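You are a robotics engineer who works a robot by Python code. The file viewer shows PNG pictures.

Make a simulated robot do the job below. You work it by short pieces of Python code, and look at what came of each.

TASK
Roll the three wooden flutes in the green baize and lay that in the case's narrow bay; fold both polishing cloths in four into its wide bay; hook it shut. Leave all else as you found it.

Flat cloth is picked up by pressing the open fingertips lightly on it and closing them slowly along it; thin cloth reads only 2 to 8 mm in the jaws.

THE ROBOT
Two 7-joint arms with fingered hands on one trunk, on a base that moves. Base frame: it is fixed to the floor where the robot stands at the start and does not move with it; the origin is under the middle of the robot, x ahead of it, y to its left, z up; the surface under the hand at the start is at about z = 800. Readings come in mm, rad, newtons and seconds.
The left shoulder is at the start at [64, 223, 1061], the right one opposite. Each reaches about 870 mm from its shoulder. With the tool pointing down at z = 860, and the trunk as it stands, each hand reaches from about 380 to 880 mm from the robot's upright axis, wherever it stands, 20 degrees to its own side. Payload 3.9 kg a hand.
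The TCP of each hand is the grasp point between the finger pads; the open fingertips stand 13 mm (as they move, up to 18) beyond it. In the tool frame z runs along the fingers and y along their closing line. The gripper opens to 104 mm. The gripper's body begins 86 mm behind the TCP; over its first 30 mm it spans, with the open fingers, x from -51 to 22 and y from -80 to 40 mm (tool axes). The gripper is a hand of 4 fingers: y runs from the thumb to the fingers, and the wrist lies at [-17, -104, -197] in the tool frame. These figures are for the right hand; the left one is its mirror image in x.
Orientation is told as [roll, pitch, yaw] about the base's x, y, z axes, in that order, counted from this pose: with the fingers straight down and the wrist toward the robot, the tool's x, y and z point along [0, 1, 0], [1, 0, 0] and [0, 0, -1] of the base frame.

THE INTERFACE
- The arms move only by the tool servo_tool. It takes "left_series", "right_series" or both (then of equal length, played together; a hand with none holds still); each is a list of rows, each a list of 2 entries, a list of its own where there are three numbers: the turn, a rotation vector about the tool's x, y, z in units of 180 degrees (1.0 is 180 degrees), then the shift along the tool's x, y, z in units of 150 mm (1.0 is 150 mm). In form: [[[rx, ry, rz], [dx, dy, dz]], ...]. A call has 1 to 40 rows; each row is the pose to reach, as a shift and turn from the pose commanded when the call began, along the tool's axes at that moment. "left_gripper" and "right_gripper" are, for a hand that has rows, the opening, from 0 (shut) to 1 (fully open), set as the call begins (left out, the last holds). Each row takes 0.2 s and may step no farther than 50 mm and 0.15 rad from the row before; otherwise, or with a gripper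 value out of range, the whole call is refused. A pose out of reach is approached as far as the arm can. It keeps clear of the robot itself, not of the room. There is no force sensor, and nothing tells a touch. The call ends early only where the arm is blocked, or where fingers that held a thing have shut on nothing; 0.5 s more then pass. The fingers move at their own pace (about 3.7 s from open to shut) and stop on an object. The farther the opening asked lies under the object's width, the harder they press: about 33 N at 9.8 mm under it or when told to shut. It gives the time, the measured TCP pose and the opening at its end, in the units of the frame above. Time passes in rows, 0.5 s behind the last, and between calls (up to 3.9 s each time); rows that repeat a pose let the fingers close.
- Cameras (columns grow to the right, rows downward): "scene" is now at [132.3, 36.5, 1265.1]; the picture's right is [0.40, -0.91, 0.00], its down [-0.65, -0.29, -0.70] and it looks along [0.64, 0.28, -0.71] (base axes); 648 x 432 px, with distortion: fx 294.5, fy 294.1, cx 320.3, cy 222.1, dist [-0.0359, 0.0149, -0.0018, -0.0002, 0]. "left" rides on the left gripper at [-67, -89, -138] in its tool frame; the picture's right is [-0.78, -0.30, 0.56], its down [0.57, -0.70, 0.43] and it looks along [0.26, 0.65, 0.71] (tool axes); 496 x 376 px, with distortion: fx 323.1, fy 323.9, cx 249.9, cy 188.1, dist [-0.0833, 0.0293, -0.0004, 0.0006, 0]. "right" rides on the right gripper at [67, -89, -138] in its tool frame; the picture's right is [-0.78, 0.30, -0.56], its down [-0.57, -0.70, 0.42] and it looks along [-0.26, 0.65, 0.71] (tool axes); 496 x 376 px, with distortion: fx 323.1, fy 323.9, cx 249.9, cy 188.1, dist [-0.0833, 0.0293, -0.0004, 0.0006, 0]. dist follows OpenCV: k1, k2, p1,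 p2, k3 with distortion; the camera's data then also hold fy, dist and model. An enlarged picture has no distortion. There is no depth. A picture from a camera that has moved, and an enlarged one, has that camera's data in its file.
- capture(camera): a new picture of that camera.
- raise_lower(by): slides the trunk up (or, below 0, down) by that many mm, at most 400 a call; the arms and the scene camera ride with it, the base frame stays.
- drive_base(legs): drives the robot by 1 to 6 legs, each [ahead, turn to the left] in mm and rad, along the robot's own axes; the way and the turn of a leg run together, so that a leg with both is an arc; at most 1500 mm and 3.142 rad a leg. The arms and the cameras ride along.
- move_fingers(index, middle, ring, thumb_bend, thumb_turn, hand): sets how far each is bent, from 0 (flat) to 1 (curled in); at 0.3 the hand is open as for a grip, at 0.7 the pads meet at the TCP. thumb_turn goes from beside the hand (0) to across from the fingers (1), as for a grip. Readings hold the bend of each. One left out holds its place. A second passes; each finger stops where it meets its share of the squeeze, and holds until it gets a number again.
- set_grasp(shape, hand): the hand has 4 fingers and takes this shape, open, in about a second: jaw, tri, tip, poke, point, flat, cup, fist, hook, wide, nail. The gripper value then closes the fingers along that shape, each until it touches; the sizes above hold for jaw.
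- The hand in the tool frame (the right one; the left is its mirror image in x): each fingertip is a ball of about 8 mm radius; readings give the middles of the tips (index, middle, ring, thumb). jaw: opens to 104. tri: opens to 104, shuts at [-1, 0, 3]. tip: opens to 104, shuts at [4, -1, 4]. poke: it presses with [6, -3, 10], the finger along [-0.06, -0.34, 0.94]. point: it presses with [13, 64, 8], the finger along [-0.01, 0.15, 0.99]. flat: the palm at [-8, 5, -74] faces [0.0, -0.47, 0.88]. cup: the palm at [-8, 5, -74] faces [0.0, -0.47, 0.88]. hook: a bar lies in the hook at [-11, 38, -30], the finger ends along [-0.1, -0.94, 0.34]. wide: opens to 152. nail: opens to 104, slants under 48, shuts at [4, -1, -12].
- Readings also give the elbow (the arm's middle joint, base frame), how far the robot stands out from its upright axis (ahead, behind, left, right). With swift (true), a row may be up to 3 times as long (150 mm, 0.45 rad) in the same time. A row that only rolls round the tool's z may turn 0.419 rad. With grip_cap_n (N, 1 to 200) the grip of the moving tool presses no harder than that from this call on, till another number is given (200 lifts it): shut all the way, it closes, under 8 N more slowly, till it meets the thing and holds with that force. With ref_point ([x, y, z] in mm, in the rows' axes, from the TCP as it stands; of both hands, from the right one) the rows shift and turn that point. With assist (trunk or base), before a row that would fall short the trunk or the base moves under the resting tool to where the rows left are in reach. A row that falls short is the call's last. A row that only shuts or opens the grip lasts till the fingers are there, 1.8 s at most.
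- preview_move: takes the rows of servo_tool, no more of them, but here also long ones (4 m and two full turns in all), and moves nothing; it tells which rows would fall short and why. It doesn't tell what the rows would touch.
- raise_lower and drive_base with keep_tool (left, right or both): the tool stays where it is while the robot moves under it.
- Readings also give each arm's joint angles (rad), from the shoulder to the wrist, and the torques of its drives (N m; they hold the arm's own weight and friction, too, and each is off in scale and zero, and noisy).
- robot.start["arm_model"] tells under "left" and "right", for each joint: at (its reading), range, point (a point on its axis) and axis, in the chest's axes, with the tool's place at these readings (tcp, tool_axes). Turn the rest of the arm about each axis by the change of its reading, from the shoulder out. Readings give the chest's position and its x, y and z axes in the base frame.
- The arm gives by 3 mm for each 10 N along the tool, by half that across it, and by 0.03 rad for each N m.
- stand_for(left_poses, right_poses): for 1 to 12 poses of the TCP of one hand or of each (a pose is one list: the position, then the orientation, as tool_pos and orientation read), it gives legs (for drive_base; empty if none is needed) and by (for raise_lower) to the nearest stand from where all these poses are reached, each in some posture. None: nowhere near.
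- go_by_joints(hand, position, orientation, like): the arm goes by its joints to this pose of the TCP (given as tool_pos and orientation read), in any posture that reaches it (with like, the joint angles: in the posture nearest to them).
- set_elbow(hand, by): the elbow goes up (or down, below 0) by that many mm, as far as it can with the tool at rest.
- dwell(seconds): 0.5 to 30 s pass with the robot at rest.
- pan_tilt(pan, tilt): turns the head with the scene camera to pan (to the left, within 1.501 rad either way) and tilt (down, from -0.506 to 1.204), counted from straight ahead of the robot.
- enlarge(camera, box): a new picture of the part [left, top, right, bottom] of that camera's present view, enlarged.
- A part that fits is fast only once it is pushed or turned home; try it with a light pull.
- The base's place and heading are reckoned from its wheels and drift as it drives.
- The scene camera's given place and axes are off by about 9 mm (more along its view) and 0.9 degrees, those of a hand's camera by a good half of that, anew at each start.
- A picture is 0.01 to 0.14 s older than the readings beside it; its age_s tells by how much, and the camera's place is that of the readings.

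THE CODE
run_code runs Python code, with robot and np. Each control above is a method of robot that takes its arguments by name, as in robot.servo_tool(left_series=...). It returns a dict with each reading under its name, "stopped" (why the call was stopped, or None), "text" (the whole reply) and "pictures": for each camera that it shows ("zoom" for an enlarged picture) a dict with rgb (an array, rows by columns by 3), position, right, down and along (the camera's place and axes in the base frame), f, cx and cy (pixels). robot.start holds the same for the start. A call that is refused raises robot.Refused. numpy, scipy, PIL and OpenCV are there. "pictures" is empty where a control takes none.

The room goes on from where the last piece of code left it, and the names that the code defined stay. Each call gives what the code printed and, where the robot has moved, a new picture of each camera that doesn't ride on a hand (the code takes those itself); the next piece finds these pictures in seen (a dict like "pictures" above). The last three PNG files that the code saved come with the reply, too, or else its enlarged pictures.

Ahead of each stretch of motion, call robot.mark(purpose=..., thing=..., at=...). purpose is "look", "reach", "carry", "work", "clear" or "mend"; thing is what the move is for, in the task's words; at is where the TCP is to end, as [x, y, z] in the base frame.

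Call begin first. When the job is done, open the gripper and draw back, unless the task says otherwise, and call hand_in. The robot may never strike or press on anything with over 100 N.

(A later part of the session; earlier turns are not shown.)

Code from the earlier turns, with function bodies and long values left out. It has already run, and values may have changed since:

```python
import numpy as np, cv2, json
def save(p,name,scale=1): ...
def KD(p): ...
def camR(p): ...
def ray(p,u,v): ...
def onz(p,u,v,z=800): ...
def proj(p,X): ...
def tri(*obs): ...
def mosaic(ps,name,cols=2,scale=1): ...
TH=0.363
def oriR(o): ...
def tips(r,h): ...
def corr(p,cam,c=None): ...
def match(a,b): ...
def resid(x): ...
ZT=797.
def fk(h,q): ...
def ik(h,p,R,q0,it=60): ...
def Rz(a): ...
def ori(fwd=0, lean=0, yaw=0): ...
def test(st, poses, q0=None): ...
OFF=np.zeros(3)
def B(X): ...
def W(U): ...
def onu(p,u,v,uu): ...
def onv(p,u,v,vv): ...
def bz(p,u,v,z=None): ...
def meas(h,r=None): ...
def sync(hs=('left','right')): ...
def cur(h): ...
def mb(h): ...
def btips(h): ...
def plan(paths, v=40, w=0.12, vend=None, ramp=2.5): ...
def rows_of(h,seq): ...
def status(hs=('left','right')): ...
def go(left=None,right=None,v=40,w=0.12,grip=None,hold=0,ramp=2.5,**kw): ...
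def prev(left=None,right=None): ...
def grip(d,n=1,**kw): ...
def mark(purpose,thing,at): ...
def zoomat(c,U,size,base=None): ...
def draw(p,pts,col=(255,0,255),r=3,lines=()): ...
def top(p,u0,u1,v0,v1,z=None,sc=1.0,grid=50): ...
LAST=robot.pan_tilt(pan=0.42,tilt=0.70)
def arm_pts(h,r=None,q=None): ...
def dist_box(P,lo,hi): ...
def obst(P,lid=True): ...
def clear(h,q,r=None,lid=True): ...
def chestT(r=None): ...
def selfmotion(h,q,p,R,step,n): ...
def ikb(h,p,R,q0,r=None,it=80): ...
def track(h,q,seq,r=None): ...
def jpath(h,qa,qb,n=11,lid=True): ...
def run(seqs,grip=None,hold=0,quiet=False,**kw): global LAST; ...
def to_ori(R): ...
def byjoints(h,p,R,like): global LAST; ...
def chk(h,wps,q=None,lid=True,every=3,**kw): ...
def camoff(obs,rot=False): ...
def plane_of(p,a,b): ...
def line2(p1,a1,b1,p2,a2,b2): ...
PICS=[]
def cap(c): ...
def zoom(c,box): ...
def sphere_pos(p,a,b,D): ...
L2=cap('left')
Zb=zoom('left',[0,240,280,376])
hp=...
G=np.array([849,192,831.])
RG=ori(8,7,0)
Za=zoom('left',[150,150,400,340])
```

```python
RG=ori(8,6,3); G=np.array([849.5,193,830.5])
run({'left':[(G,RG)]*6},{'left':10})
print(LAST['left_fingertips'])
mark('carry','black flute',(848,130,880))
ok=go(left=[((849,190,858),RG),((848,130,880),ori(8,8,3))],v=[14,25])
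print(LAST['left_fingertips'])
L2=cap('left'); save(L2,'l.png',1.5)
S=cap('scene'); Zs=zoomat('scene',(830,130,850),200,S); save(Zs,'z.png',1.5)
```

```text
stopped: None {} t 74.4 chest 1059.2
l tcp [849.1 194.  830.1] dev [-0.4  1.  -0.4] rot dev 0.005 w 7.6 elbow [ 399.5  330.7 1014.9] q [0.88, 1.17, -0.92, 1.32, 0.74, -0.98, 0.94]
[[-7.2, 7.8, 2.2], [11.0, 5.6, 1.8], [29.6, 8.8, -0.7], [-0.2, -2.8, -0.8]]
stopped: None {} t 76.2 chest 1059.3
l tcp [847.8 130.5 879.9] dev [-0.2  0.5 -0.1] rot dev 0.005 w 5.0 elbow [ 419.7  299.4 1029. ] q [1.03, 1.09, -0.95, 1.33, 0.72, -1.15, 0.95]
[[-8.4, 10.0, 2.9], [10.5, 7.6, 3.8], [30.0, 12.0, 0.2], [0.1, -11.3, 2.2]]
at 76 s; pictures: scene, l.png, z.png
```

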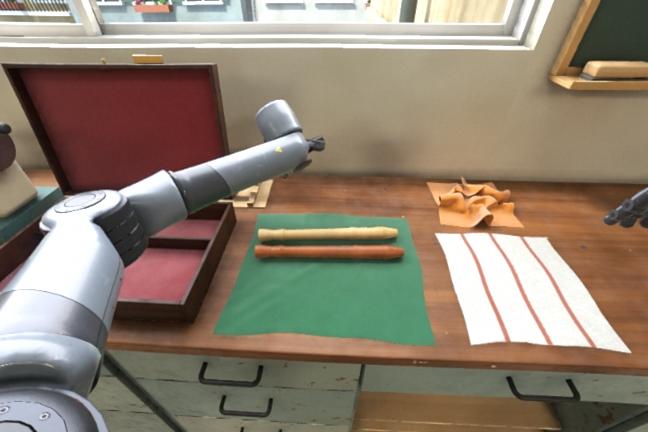

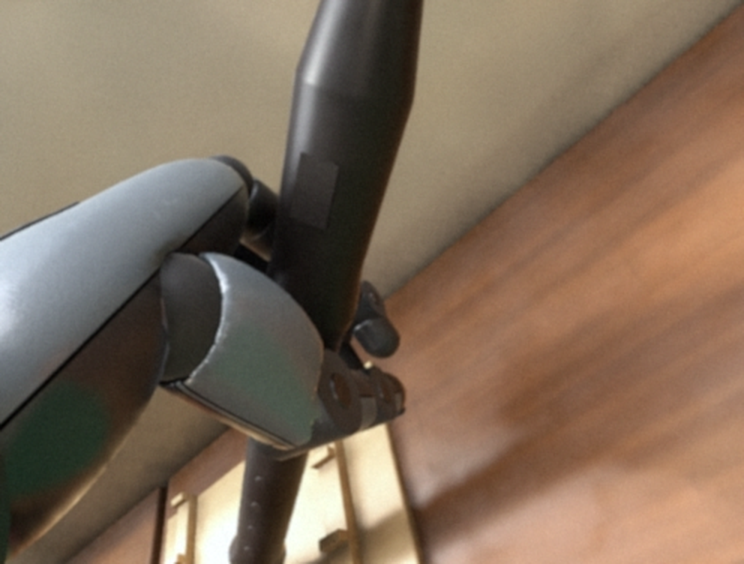

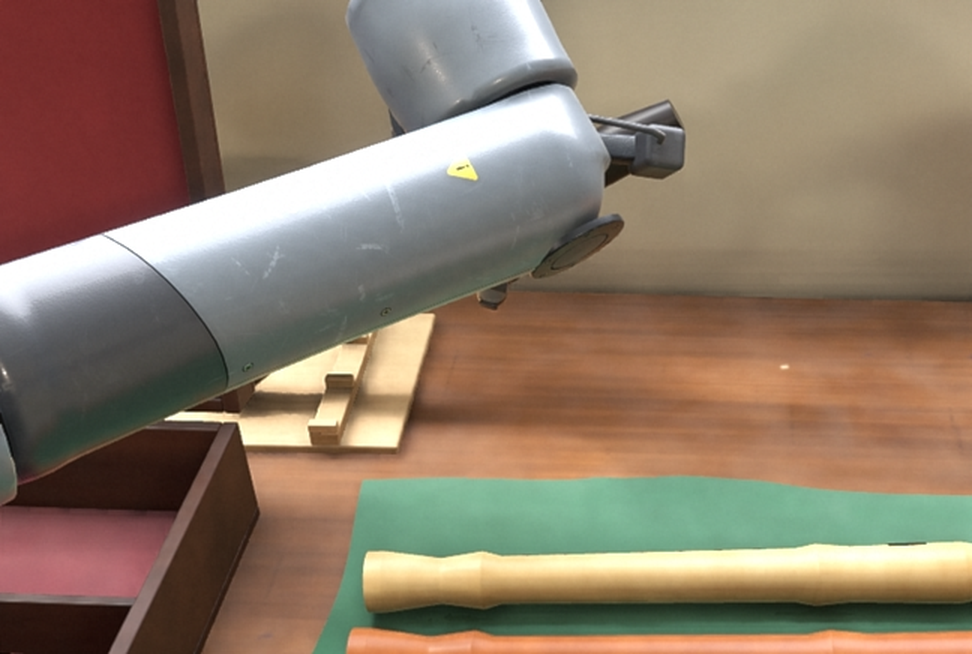

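```python
o,n=plane_of(L2,(370/1.5,0),(259/1.5,555/1.5)); o2,d2=ray(Zs,675/1.5,113/1.5); Xb=o2+d2*((o-o2)@n)/(d2@n); print('beak',B(Xb))
print('taper',sphere_pos(L2,(297/1.5,72/1.5),(414/1.5,98/1.5),31),'footbulge',sphere_pos(L2,(231/1.5,550/1.5),(286/1.5,560/1.5),29))
print('rack',bz(Zs,398/1.5,449/1.5,798))
Zb=zoom('left',[100,270,240,376]); save(Zb,'l.png',1.5)
```

```text
beak [840.4  27.3 974.4]
taper [869.8  63.5 943.6] footbulge [835.2 265.6 829.3]
rack [786.7 179.5 798. ]
at 76 s; pictures: l.png
```

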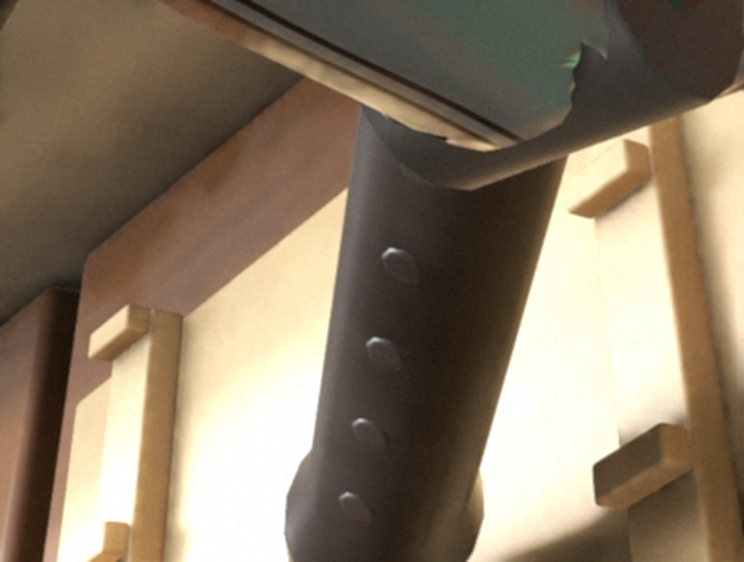

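```python
for z in (835,845,855): print(z,bz(Zb,385/1.5,520/1.5,z))
print('pegs',[bz(Zb,a/1.5,b/1.5,821) for a,b in [(605,170),(632,455),(112,328),(105,535)]])
print(sphere_pos(Zb,(286/1.5,515/1.5),(483/1.5,515/1.5),29))
Zy=[p for p in PICS if p['cam']=='scene' and p['f']>400][-1]
print('dia footbulge',np.linalg.norm(bz(Zy,483/1.5,550/1.5,815)-bz(Zy,483/1.5,611/1.5,815))*np.sin(np.arctan2(1280-815,670-150)))
```

```text
835 [832.4 258.4 835. ]
845 [826.7 244.4 845. ]
855 [821.  230.3 855. ]
pegs [array([872.3, 219.5, 821. ]), array([829. , 219.6, 821. ]), array([912.7, 378.6, 821. ]), array([868.8, 370.4, 821. ])]
[834.6 262.2 832.2]
dia footbulge 29.216315281634174
at 76 s; pictures: none, as the robot has not moved
```

```python
R5=ori(7,3,-3)
mark('mend','black flute',(808,98,825))
ok=go(left=[((825,112,848),ori(8,6,0)),((808,98,825),R5)],v=[16,14])
grip({'left':42},6)
L2=cap('left'); save(L2,'l.png',2)
```

```text
stopped: None {} t 78.0 chest 1059.3
l tcp [807.7  98.5 825. ] dev [-0.3  0.5  0. ] rot dev 0.006 w 5.6 elbow [ 401.3  324.7 1006. ] q [0.87, 1.13, -0.92, 1.51, 0.7, -1.04, 1.03]
stopped: None {} t 80.4 chest 1059.3
l tcp [807.9  98.4 824.9] dev [-0.1  0.4 -0.1] rot dev 0.006 w 43.1 elbow [ 401.3  324.7 1006. ] q [0.87, 1.13, -0.92, 1.51, 0.7, -1.04, 1.03]
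at 80 s; pictures: scene, l.png
```

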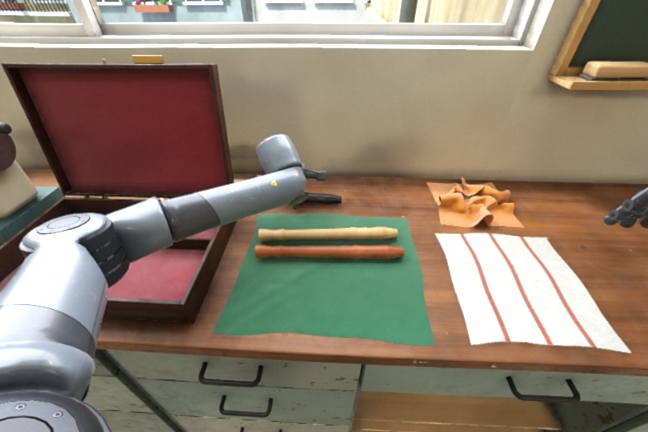

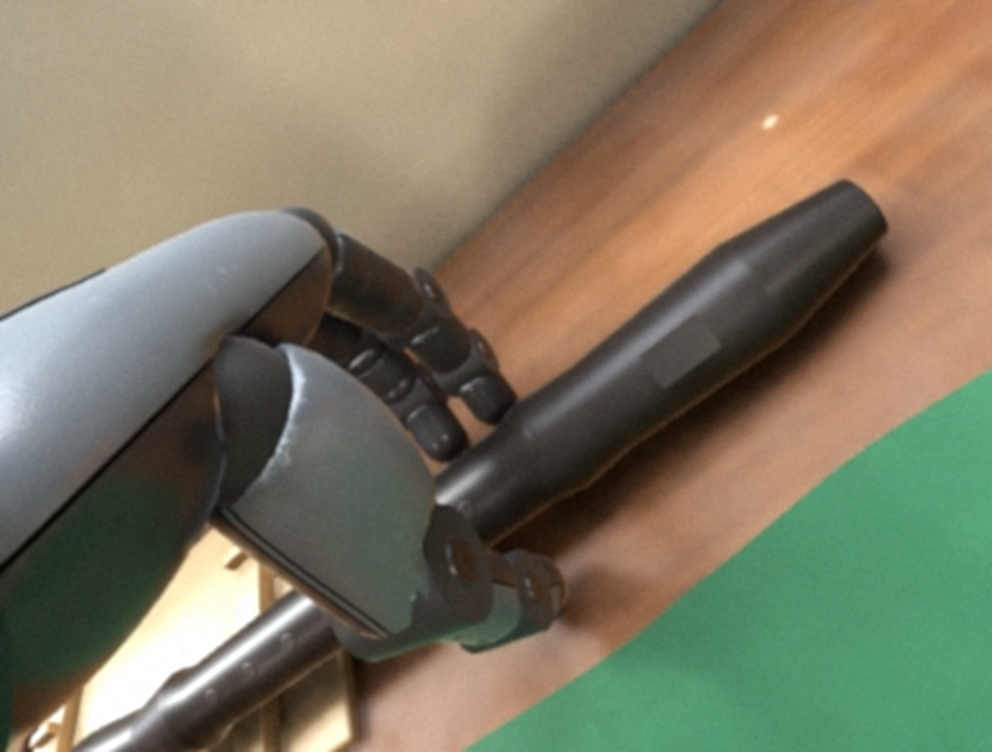

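```python
bk=bz(L2,866/2,206/2,818.5); fb=bz(L2,180/2,695/2,831); print(bk,fb,np.linalg.norm(fb-bk))
d=(fb-bk)/np.linalg.norm(fb-bk); A=bk+158*d; yaw=np.degrees(np.arctan2(-d[0],d[1])); print(A,yaw)
G=A+[-0.5,0,3.8]; RG=ori(6,3,yaw)
mark('mend','black flute',G)
ok=go(left=[(G,RG)],v=14)
Za=zoom('left',[150,150,400,340]); save(draw(Za,[],lines=[(bk,fb)]),'l.png',1.5)
run({'left':[(G,RG)]*6},{'left':10})
print(LAST['left_fingertips'])
```

```text
[809.4 -18.  818.5] [816.2 232.6 831. ] 251.04820850388052
[813.7 139.7 826.4] -1.5540018659335342
stopped: None {} t 81.9 chest 1060.4
l tcp [813.2 140.6 830.5] dev [0.1 0.9 0.3] rot dev 0.006 w 43.0 elbow [ 392.6  340.8 1018. ] q [0.85, 1.2, -0.91, 1.5, 0.77, -1.01, 0.98]
stopped: None {} t 83.8 chest 1060.3
l tcp [813.3 140.3 830. ] dev [ 0.1  0.6 -0.2] rot dev 0.006 w 22.5 elbow [ 392.6  340.8 1018. ] q [0.85, 1.2, -0.91, 1.5, 0.77, -1.01, 0.98]
[[-8.4, 19.0, 3.4], [11.5, 18.1, 2.9], [31.2, 17.2, 0.2], [-0.2, -20.4, 2.2]]
at 84 s; pictures: scene, l.png
```

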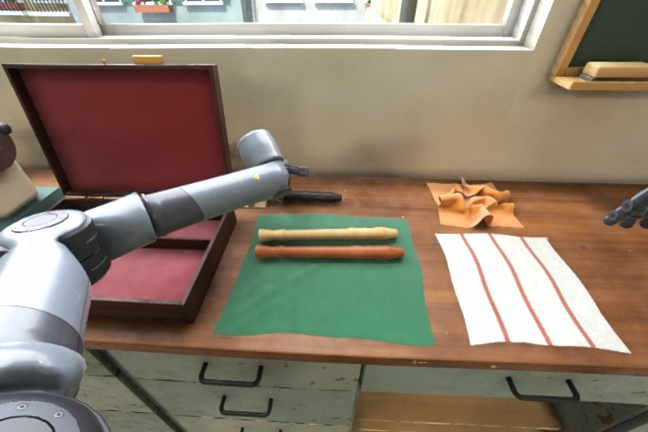

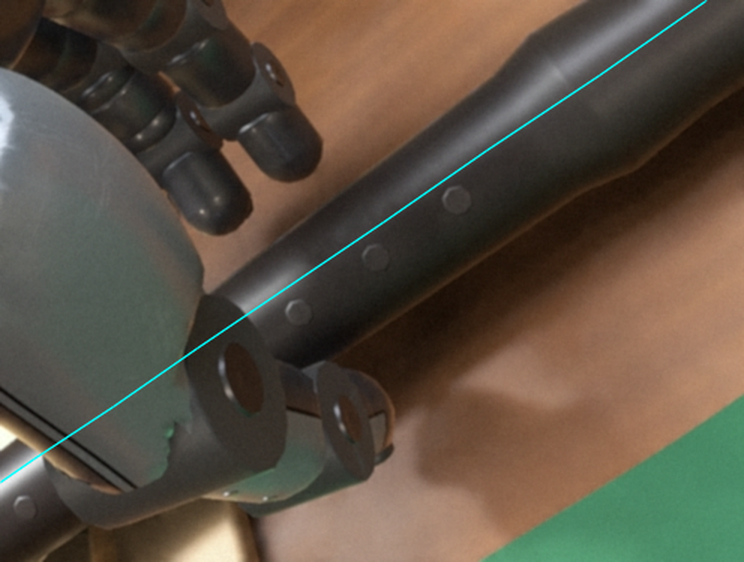

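```python
RP=ori(8,1,0.5)
mark('carry','black flute',(566,4,838))
q=chk('left',[((812,137,857),RG),((808,70,873),RG),((770,25,880),RG),((590,4,870),RP),((566,4,825),RP)],every=4)
ok=go(left=[((812,137,857),RG),((808,70,873),RG),((770,25,880),RG),((590,4,870),RP),((566,4,838),RP)],v=[14,30,35,38,20])
L2=cap('left'); save(L2,'l.png',1.5)
S=cap('scene'); Zs=zoomat('scene',(620,0,830),240,S); save(Zs,'z.png',1.5)
```

```text
0 [812.7 139.  845.3] [0.87, 1.21, -0.9, 1.51, 0.8, -1.04, 0.96] mg 0.97 el [ 394.1  340.8 1024. ] {'case': 109, 'bench': 148, 'wall': 189, 'lid': 54}
4 [770.  25. 880.] [1.0, 1.07, -0.93, 1.64, 0.71, -1.29, 1.13] mg 0.72 el [ 418.4  298.9 1021.8] {'case': 123, 'bench': 180, 'wall': 232, 'lid': 177}
8 [620.5   5.  874.1] [0.81, 1.23, -0.9, 2.22, 0.59, -1.53, 1.49] mg 0.29 el [ 386.3  349.6 1017.2] {'case': 118, 'bench': 165, 'wall': 386, 'lid': 277}
11 [566.   4. 825.] [0.7, 1.23, -0.99, 2.35, 0.42, -1.56, 1.63] mg 0.16 el [372.2 360.2 996.8] {'case': 97, 'bench': 115, 'wall': 441, 'lid': 312}
stopped: None {} t 87.2 chest 1059.7
l tcp [566.1   4.4 837.6] dev [ 0.1  0.4 -0.4] rot dev 0.004 w 22.3 elbow [ 373.8  360.8 1002.9] q [0.71, 1.24, -0.96, 2.37, 0.46, -1.57, 1.63]
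at 87 s; pictures: scene, l.png, z.png
```

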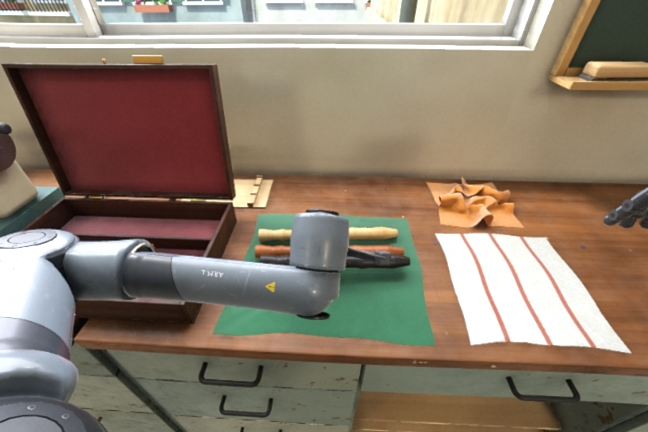

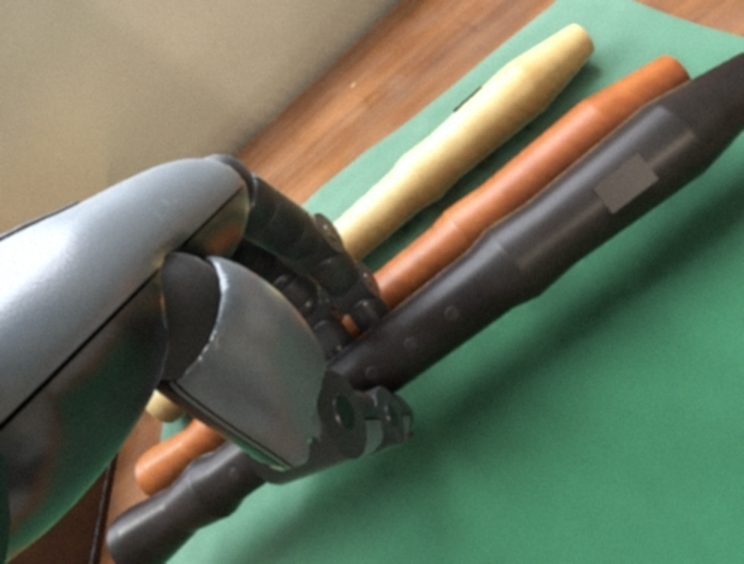

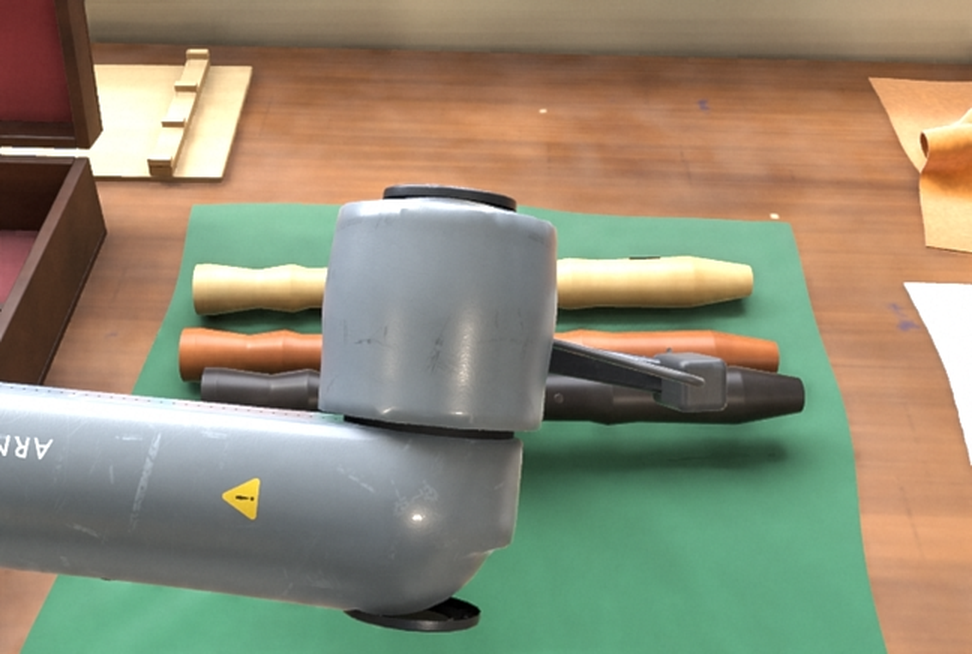

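```python
RP=ori(8,0,2)
mark('carry','black flute',(590,12,824.5))
ok=go(left=[((567,11,829),RP),((588,12,827.5),RP),((590,12,824.5),RP)],v=[8,5,5])
grip({'left':31},3)
mark('clear','black flute',(640,110,930))
go(left=[((589,12,862),RP),((640,110,930),ori(5,0,0))],v=[16,35])
S=cap('scene'); Zs=zoomat('scene',(620,0,830),260,S); save(Zs,'z.png',1.5)
```

```text
stopped: None {} t 89.1 chest 1059.7
l tcp [590.   12.6 825.4] dev [0.  0.6 0.9] rot dev 0.004 w 21.8 elbow [370.2 363.1 999.1] q [0.69, 1.24, -0.96, 2.3, 0.44, -1.5, 1.62]
stopped: None {} t 90.8 chest 1059.7
l tcp [589.9  12.7 824.8] dev [-0.1  0.7  0.3] rot dev 0.005 w 33.5 elbow [370.2 363.1 999.1] q [0.69, 1.24, -0.96, 2.3, 0.44, -1.5, 1.62]
stopped: None {} t 93.0 chest 1059.9
l tcp [639.9 110.5 929.9] dev [-0.1  0.5 -0.1] rot dev 0.004 w 31.8 elbow [ 318.3  416.  1099.1] q [0.64, 1.65, -0.61, 2.26, 0.96, -1.26, 1.32]
at 93 s; pictures: scene, z.png
```

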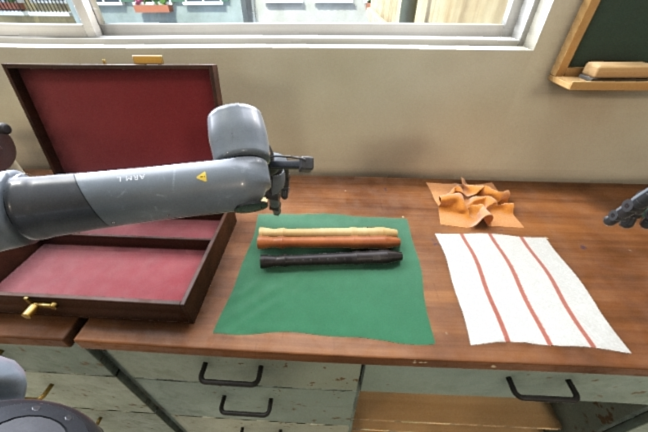

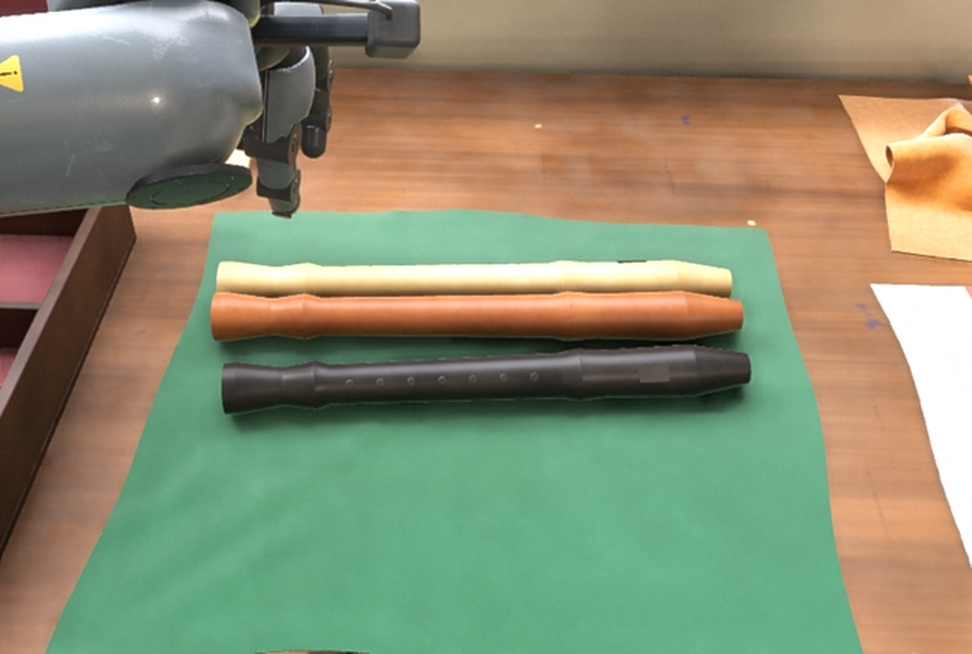

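```python
for n,a,b in [('yellow',(219,278),(731,281)),('orange',(212,315),(743,314)),('black',(224,388),(749,367))]: print(n,bz(Zs,a[0]/1.5,a[1]/1.5,815),bz(Zs,b[0]/1.5,b[1]/1.5,815))
save(top(S,380,820,-260,260,z=799,sc=2),'t.png')
QL=np.array([0.8,1.0,-0.9,1.7,0.5,-1.1,1.2]); QR=np.array([1.4,1.0,-1.3,1.6,-1.8,1.0,-2.2])
def test2(st,poses):
    s_=''
    for n,h,p,R in poses:
        Rb=Rz(st[2]); o=np.array([st[0],st[1],st[3]])
        qq,ep,er,mg,pts=ik(h,Rb.T@(np.array(p,float)-o),Rb.T@R,QL if h=='left' else QR)
        s_+=f' | {n}{h[0].upper()} '+(f'm{mg:.2f} q4={qq[3]:.2f}' if ep<2 else f'X{ep:.0f}')
    print(st,s_)
PS=[('far','left',(745,120,820),ori()),('far','right',(745,-110,820),ori()),('near','left',(440,120,820),ori()),('near','right',(440,-110,820),ori()),('nearUp','left',(470,120,920),ori()),('nearUp','right',(470,-110,920),ori()),('bay','left',(668,560,840),ori(10)),('bay','right',(668,360,840),ori(10))]
for st in [(0,0,-0.363,1060),(0,0,0,1060),(0,0,0,1160),(-30,0,0,1060),(0,0,0.5,1060),(40,0,0.6,1060),(0,230,0,1060),(40,230,0.2,1060),(0,150,0,1060)]: test2(st,PS)
```

```text
yellow [670.  169.5 815. ] [ 682.3 -155.3  815. ]
orange [636.1 166.6 815. ] [ 652.2 -158.1  815. ]
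black [576.8 146.8 815. ] [ 607.6 -154.5  815. ]
(0, 0, -0.363, 1060)  | farL m0.76 q4=1.75 | farR X36 | nearL X319 | nearR m0.51 q4=2.01 | nearUpL X253 | nearUpR m0.62 q4=1.90 | bayL m0.52 q4=1.35 | bayR X261
(0, 0, 0, 1060)  | farL m0.88 q4=1.34 | farR m0.56 q4=0.98 | nearL X28 | nearR m0.19 q4=2.33 | nearUpL X25 | nearUpR m0.30 q4=2.22 | bayL m1.17 q4=1.30 | bayR X76
(0, 0, 0, 1160)  | farL m0.96 q4=1.18 | farR m0.58 q4=0.84 | nearL m0.15 q4=2.37 | nearR m0.28 q4=2.23 | nearUpL m0.03 q4=2.48 | nearUpR m0.29 q4=2.22 | bayL m1.14 q4=1.18 | bayR X94
(-30, 0, 0, 1060)  | farL m0.93 q4=1.13 | farR m0.40 q4=0.75 | nearL m0.03 q4=2.48 | nearR m0.29 q4=2.22 | nearUpL m0.06 q4=2.45 | nearUpR m0.40 q4=2.11 | bayL m1.10 q4=1.13 | bayR X113
(0, 0, 0.5, 1060)  | farL X44 | farR m0.75 q4=1.53 | nearL m0.33 q4=2.19 | nearR X105 | nearUpL m0.38 q4=2.14 | nearUpR X36 | bayL X19 | bayR m0.59 q4=0.62
(40, 0, 0.6, 1060)  | farL X20 | farR m0.68 q4=1.77 | nearL m0.26 q4=2.25 | nearR X164 | nearUpL m0.31 q4=2.21 | nearUpR X81 | bayL m0.33 q4=0.36 | bayR m0.77 q4=1.00
(0, 230, 0, 1060)  | farL m0.43 q4=0.63 | farR X2 | nearL m0.38 q4=2.13 | nearR m0.30 q4=2.22 | nearUpL m0.41 q4=2.10 | nearUpR m0.29 q4=2.13 | bayL m0.68 q4=1.83 | bayR m0.69 q4=1.03
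(40, 230, 0.2, 1060)  | farL m0.08 q4=0.36 | farR m0.12 q4=1.33 | nearL m0.43 q4=2.08 | nearR X14 | nearUpL m0.46 q4=2.05 | nearUpR X36 | bayL m0.69 q4=1.82 | bayR m0.80 q4=1.47
(0, 150, 0, 1060)  | farL m0.72 q4=1.03 | farR m0.22 q4=1.00 | nearL m0.17 q4=2.34 | nearR m0.18 q4=2.34 | nearUpL m0.20 q4=2.32 | nearUpR m0.29 q4=2.23 | bayL m0.79 q4=1.72 | bayR m0.37 q4=0.61
at 93 s; pictures: t.png
```

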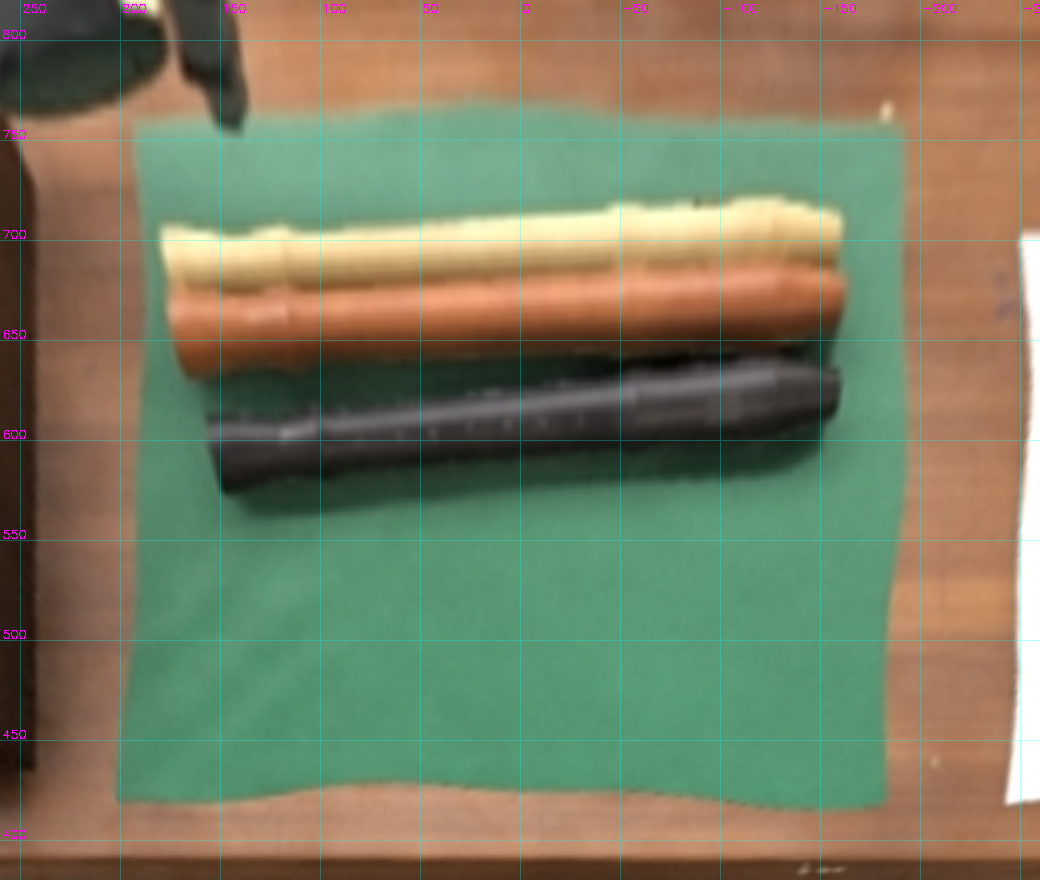

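```python
REF=S
def base(legs=None,up=None,**kw):
    global LAST
    if up: LAST=robot.raise_lower(by=up,**kw); print(LAST['stopped'])
    if legs: LAST=robot.drive_base(legs=legs,**kw); print(LAST['stopped'])
    sync(); x,y,hd=LAST['robot x, y, heading']; print('robot',B([x,y,0])[:2],'heading %.3f'%(hd-TH),'chest',LAST['chest position'][2],LAST['stands out'])
def head(pan,tilt):
    global LAST
    LAST=robot.pan_tilt(pan=pan,tilt=tilt)
mark('reach','green baize',(540,330,1030))
base(legs=[[-20,0.363]],up=100)
head(0.0,0.85)
status()
S=cap('scene'); save(S,'s.png',2)
save(top(S,350,1000,-600,600,z=797,sc=1.1),'t.png')
```

```text
None
None
robot [-21.1   3.8] heading -0.011 chest 1158.6 [650.0, 240.0, 570.0, 550.0]
l tcp [ 542.5  328.3 1030. ] dev [-0.3  0.7 -0.2] rot dev 0.002 w 31.8 elbow [ 134.7  504.1 1200.9] q [0.66, 1.66, -0.63, 2.26, 0.97, -1.25, 1.33]
r tcp [ 547.2 -235.8 1099.8] dev [0.1 0.5 0.2] rot dev 0.002 w 103.7 elbow [ 178.9 -475.4 1242. ] q [1.34, 1.56, -1.02, 1.78, -1.56, 1.15, -2.73]
at 98 s; pictures: scene, s.png, t.png
```

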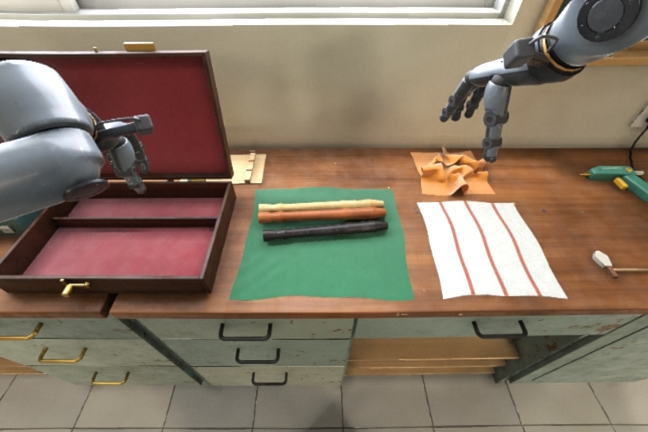

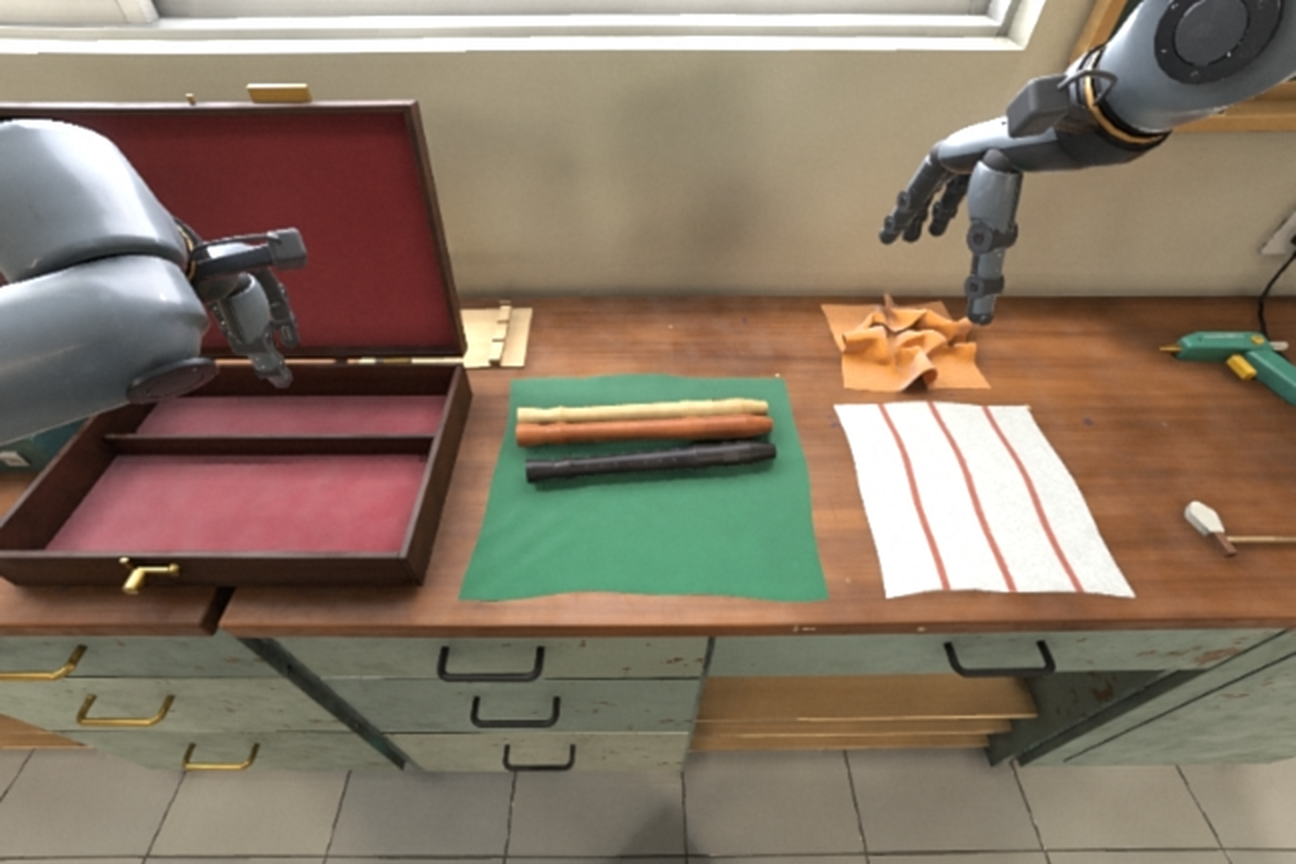

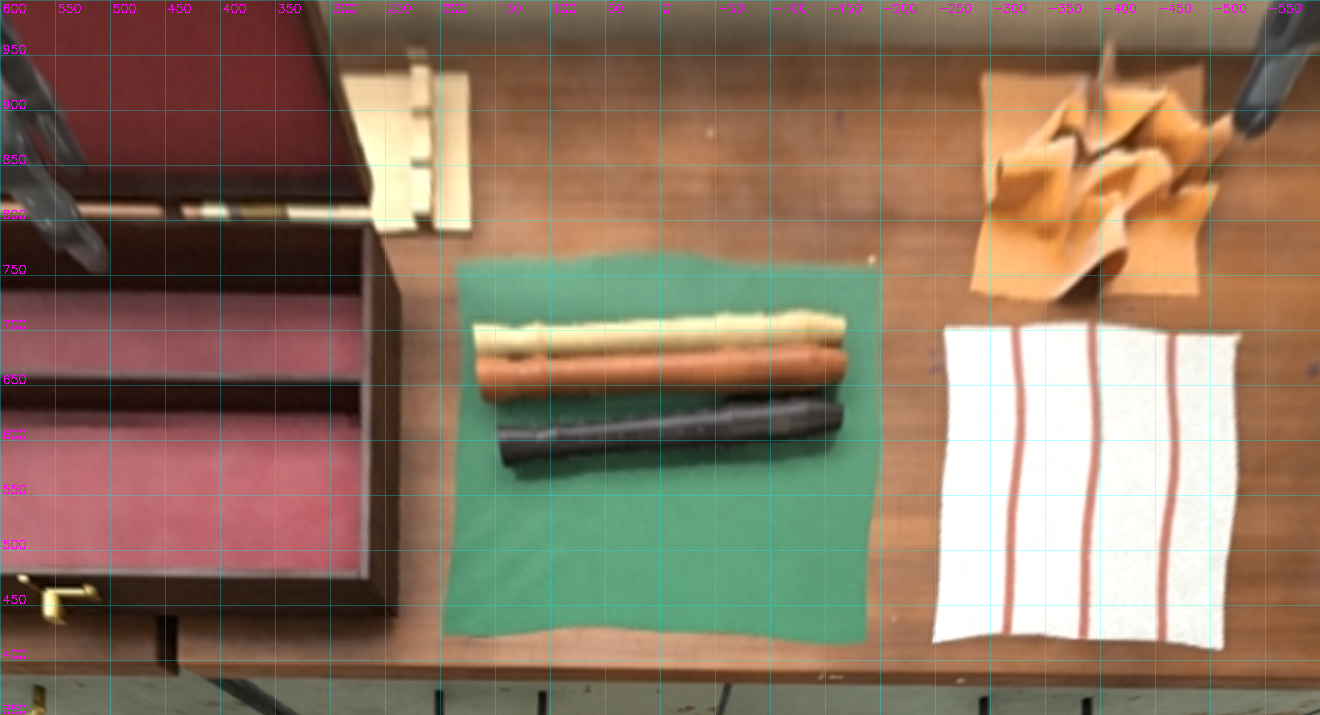

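```python
def register(obs,apply=True):
    global TH,OFF
    P=np.array([onz(p,u,v,U[2] if len(U)>2 else ZT)[:2] for p,u,v,U in obs]); Q=np.array([U[:2] for p,u,v,U in obs],float)
    pc,qc=P.mean(0),Q.mean(0); a=P-pc;b=Q-qc
    th=np.arctan2((b[:,0]*a[:,1]-b[:,1]*a[:,0]).sum(),(a*b).sum()); off=np.r_[pc-Rz(th)[:2,:2]@qc,0]
    print('dTH %.4f'%(th-TH),'OFF',off,'scale %.4f'%(np.linalg.norm(a)/np.linalg.norm(b)),'res',(P-(Q@Rz(th)[:2,:2].T+off[:2])).round(1).tolist())
    if apply: TH=th; OFF=off
h2=lambda u,v:((u-0.5)/2,(v-0.5)/2)
register([(S,*h2(459,599),(419.7,201)),(S,*h2(828,599),(418,-182.8)),(S,*h2(512,380),(760.1,193.6)),(S,*h2(785,378),(757.8,-193.1)),(S,*h2(886,598),(419.3,-244.4)),(S,*h2(1135,597),(415.3,-507.7)),(S,*h2(834,405),(704.2,-251.9)),(S,*h2(843,388),(739.4,-274.7)),(S,*h2(991,387),(735.7,-482.4)),(S,*h2(422,585),(437.7,245.6))])
x,y,hd=LAST['robot x, y, heading']; print(B([x,y,0]),hd-TH); status()
Zr=zoomat('scene',btips('right').mean(0),150,S); Zl=zoomat('scene',btips('left').mean(0),120,S)
mosaic([draw(Zl,btips('left')),draw(Zr,btips('right'))],'m.png')
Lc=cap('left'); Rc=cap('right')
LM=[(739.4,-274.7,797),(735.7,-482.4,797),(704.2,-251.9,797),(936.3,-283.1,797),(945.2,-484.2,797),(757.8,-193.1,797),(760.1,193.6,797),(419.7,201,797),(732,244,854),(438,244,854),(415.3,-507.7,797),(419.3,-244.4,797)]
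mosaic([draw(Lc,LM),draw(Rc,LM)],'m2.png',scale=1.4)
```

```text
dTH -0.0105 OFF [0.1 0.3 0. ] scale 0.9981 res [[1.5, 0.6], [-0.0, 0.6], [-1.1, -1.8], [1.6, -0.8], [-1.3, 0.9], [-0.9, 0.7], [-0.1, -0.2], [-2.5, 1.7], [2.3, 0.3], [0.5, -1.9]]
[-21.4   3.4   0. ] -0.00046124096360272704
l tcp [ 538.8  333.8 1030. ] dev [-0.3  0.7 -0.2] rot dev 0.002 w 31.8 elbow [ 129.1  505.3 1200.9] q [0.66, 1.66, -0.63, 2.26, 0.97, -1.25, 1.33]
r tcp [ 549.5 -230.2 1099.8] dev [0.1 0.5 0.2] rot dev 0.002 w 103.7 elbow [ 183.6 -473.7 1242. ] q [1.34, 1.56, -1.02, 1.78, -1.56, 1.15, -2.73]
at 98 s; pictures: m.png, m2.png
```

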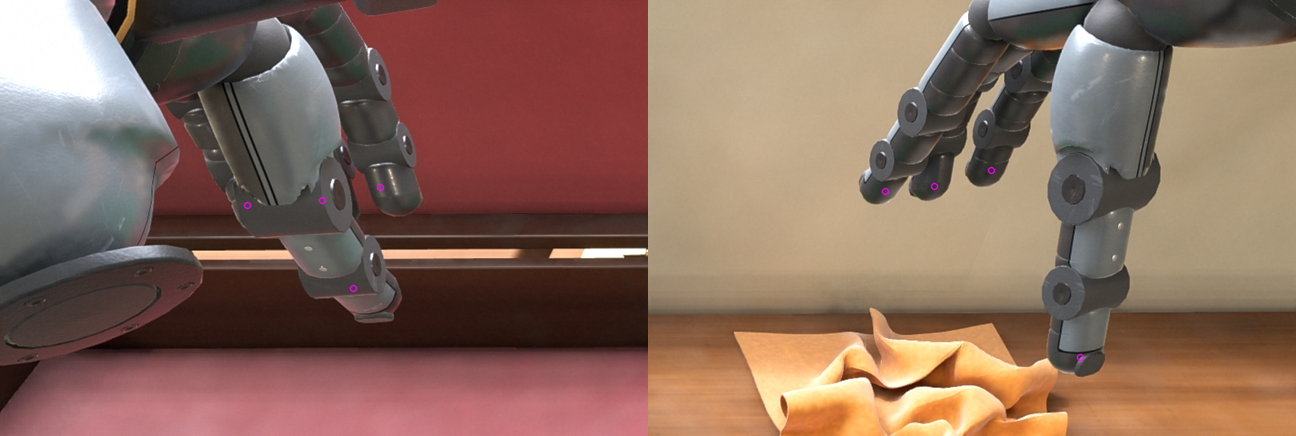

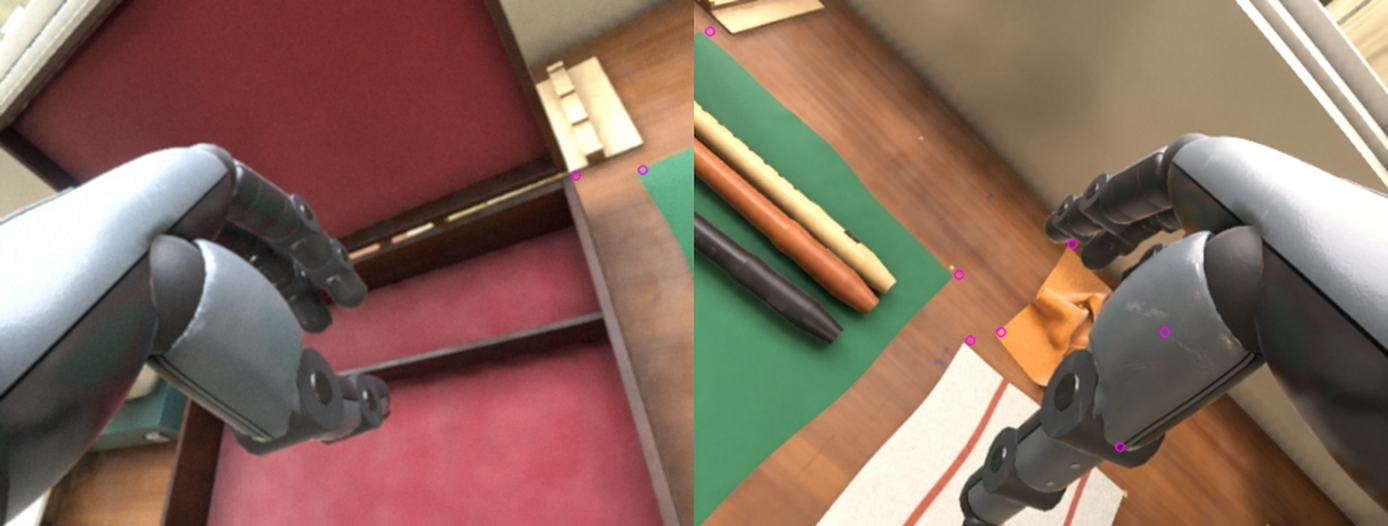

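```python
# sign of the right forearm's offset
p,pts,axs=arm_pts('right'); print(axs[5]*100,pts[5])
RV=ori(0,0,0)
wl=[((640,190,960),ori(0,0,8)),((735,120,885),RV),((746,117,832),RV)]
wr=[((640,-170,980),ori(0,0,4)),((735,-116,885),RV),((746,-113,830),RV)]
chk('left',wl,every=4); chk('right',wr,every=4)
prev(left=wl,right=wr)
```

```text
[-48.6  84.  -24.3] [ 449.7 -266.2 1295.8]
0 [ 545.6  320.4 1026.1] [0.7, 1.59, -0.65, 2.24, 0.95, -1.29, 1.31] mg 0.27 el [ 144.3  503.2 1186.6] {'case': 274, 'bench': 329, 'wall': 453, 'lid': 277}
4 [619.5 211.8 975. ] [0.94, 1.1, -0.89, 1.93, 0.81, -1.38, 1.17] mg 0.58 el [ 253.7  440.2 1114.9] {'case': 230, 'bench': 283, 'wall': 369, 'lid': 188}
8 [720.1 127.7 906.3] [1.11, 0.69, -1.06, 1.35, 0.77, -1.13, 0.96] mg 0.87 el [ 323.1  337.4 1089.1] {'case': 182, 'bench': 217, 'wall': 266, 'lid': 111}
11 [746. 117. 832.] [1.1, 0.52, -1.14, 1.05, 0.74, -0.95, 0.91] mg 0.92 el [ 330.7  292.8 1065.8] {'case': 126, 'bench': 143, 'wall': 240, 'lid': 92}
0 [ 557.3 -224.9 1087.6] [1.33, 1.53, -1.03, 1.77, -1.59, 1.14, -2.69] mg 0.31 el [ 191.7 -471.  1237.9] {'case': 564, 'bench': 398, 'wall': 425, 'lid': 541}
4 [ 640.7 -169.6  979.2] [1.32, 1.14, -1.17, 1.5, -1.89, 1.05, -2.48] mg 0.52 el [ 278.3 -416.8 1191.2] {'case': 443, 'bench': 290, 'wall': 344, 'lid': 432}
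8 [ 737.9 -115.1  875.7] [1.31, 0.65, -1.23, 0.86, -1.99, 0.89, -2.55] mg 0.45 el [ 343.6 -304.1 1134.1] {'case': 330, 'bench': 186, 'wall': 248, 'lid': 313}
10 [ 746. -113.  830.] [1.26, 0.55, -1.24, 0.71, -2.0, 0.8, -2.6] mg 0.40 el [ 345.9 -281.1 1111.3] {'case': 306, 'bench': 141, 'wall': 240, 'lid': 302}
every row is in reach
left fingertips at the last pose, as now bent (base frame): [[684.0, 367.0, 828.0], [677.0, 386.0, 828.0], [671.0, 405.0, 832.0], [636.0, 359.0, 829.0]]
right fingertips at the last pose, as now bent (base frame): [[790.0, 184.0, 827.0], [799.0, 163.0, 826.0], [807.0, 140.0, 830.0], [683.0, 131.0, 829.0]]
at 98 s; pictures: scene
```

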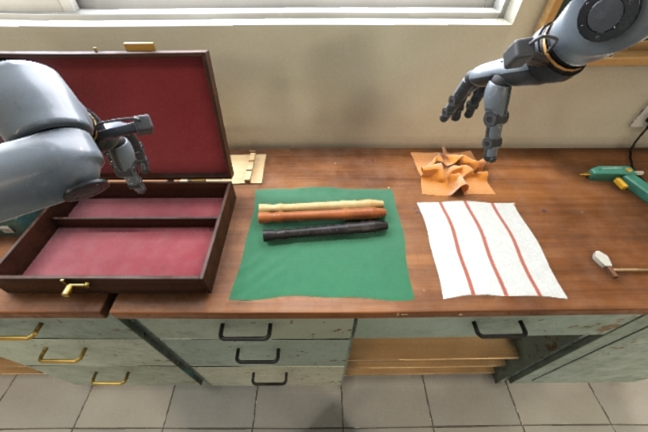

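```python
SGR=-1
mark('reach','green baize',(746,117,832))
go(left=wl,right=wr,v=[45,40,18],grip={'left':36,'right':36})
def hc(name='m.png',marks=True,scale=1.4):
    global Lc,Rc
    Lc=cap('left'); Rc=cap('right'); mosaic([Lc,Rc],name,scale=scale)
hc()
print(btips('left'),btips('right'))
```

```text
stopped: None {} t 101.2 chest 1158.6
l tcp [746.1 117.5 832.3] dev [0.1 0.5 0.3] rot dev 0.003 w 35.8 elbow [ 330.1  292.8 1062.9] q [1.09, 0.51, -1.12, 1.05, 0.73, -0.96, 0.9]
r tcp [ 746.  -112.4  830.4] dev [0.  0.6 0.4] rot dev 0.003 w 36.4 elbow [ 346.1 -281.  1112. ] q [1.26, 0.55, -1.24, 0.71, -2.0, 0.81, -2.6]
[[772.6 108.6 828.4]
 [772.2 128.9 828.3]
 [772.1 149.6 832.3]
 [720.3 117.8 828.9]] [[ 771.6 -103.6  826. ]
 [ 771.4 -123.7  826.8]
 [ 772.1 -144.5  829.8]
 [ 719.2 -113.5  826.9]]
at 101 s; pictures: scene, m.png
```

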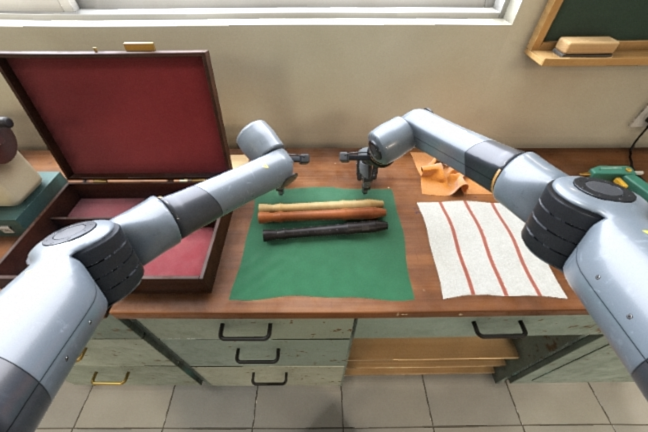

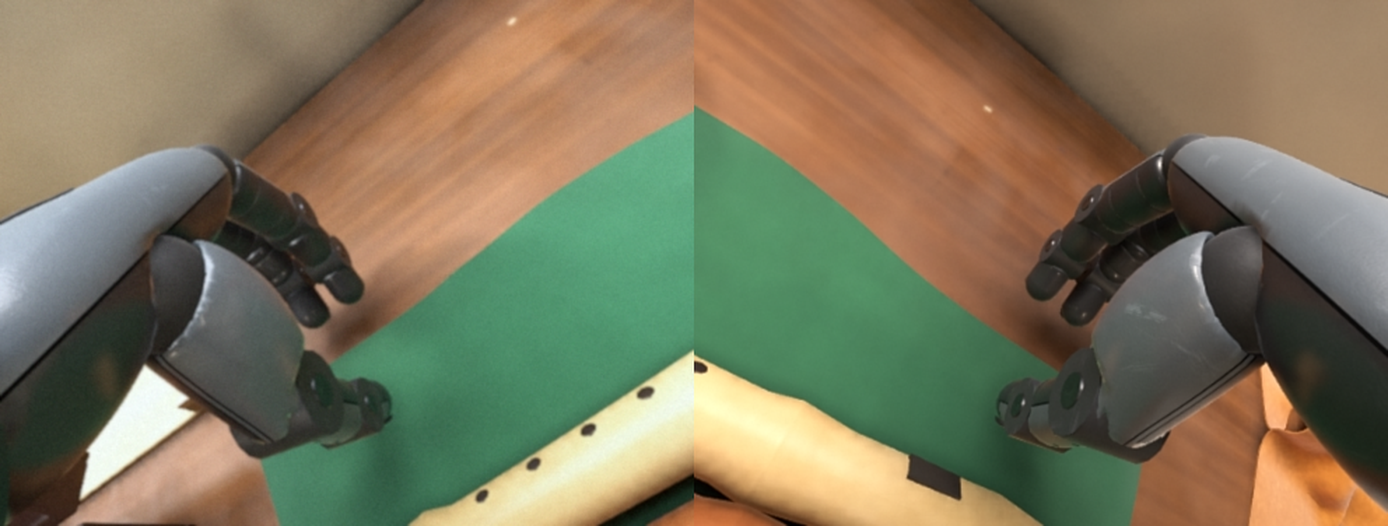

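```python
for z in (799,803,807):
    print(z,'L',bz(Lc,345/1.4,352/1.4,z),bz(Lc,420/1.4,301/1.4,z),'speck',bz(Lc,512/1.4,21/1.4,z-2),'R',bz(Rc,356/1.4,364/1.4,z),bz(Rc,286/1.4,322/1.4,z),'speck',bz(Rc,294/1.4,109/1.4,z-2))
X,e=tri((Lc,512/1.4,21/1.4),(Rc,294/1.4,109/1.4));print(B(X),e)
```

```text
799 L [763.8 132.8 799. ] [763.8  89.7 799. ] speck [882.5 -32.  797. ] R [ 758.  -130.8  799. ] [755.8 -91.9 799. ] speck [879.1 -38.5 797. ]
803 L [761.2 130.9 803. ] [761.2  88.8 803. ] speck [877.1 -30.  801. ] R [ 755.5 -128.8  803. ] [753.4 -90.8 803. ] speck [873.9 -38.7 801. ]
807 L [758.6 128.9 807. ] [758.6  87.9 807. ] speck [871.7 -28.1 805. ] R [ 753.1 -126.8  807. ] [751.  -89.7 807. ] speck [868.6 -38.9 805. ]
[897.7 -37.8 784.3] [1.1, 1.1]
at 101 s; pictures: none, as the robot has not moved
```

```python
mark('reach','green baize',(732,117,818))
go(left=[((732,117,825),RV),((732,117,817.5),RV)],right=[((728,-113,821),RV),((728,-113,812),RV)],v=[5,4])
print(LAST['left_fingertips'],LAST['right_fingertips'])
hc()
```

```text
stopped: None {} t 103.5 chest 1159.2
l tcp [731.3 117.8 818. ] dev [-0.7  0.8  0.5] rot dev 0.003 w 35.8 elbow [ 323.  305. 1057.] q [1.05, 0.55, -1.14, 1.13, 0.69, -0.95, 0.96]
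r tcp [ 727.8 -112.   813.6] dev [-0.2  1.   1.6] rot dev 0.004 w 36.5 elbow [ 340.7 -296.1 1108. ] q [1.23, 0.6, -1.27, 0.83, -2.05, 0.8, -2.5]
[[-8.9, 26.5, 3.9], [11.4, 26.1, 4.0], [32.1, 26.1, -0.1], [0.4, -25.8, 3.4]] [[8.8, 25.6, 4.4], [-10.9, 25.3, 3.8], [-32.1, 26.0, 0.7], [-1.0, -26.8, 3.5]]
at 104 s; pictures: scene, m.png
```

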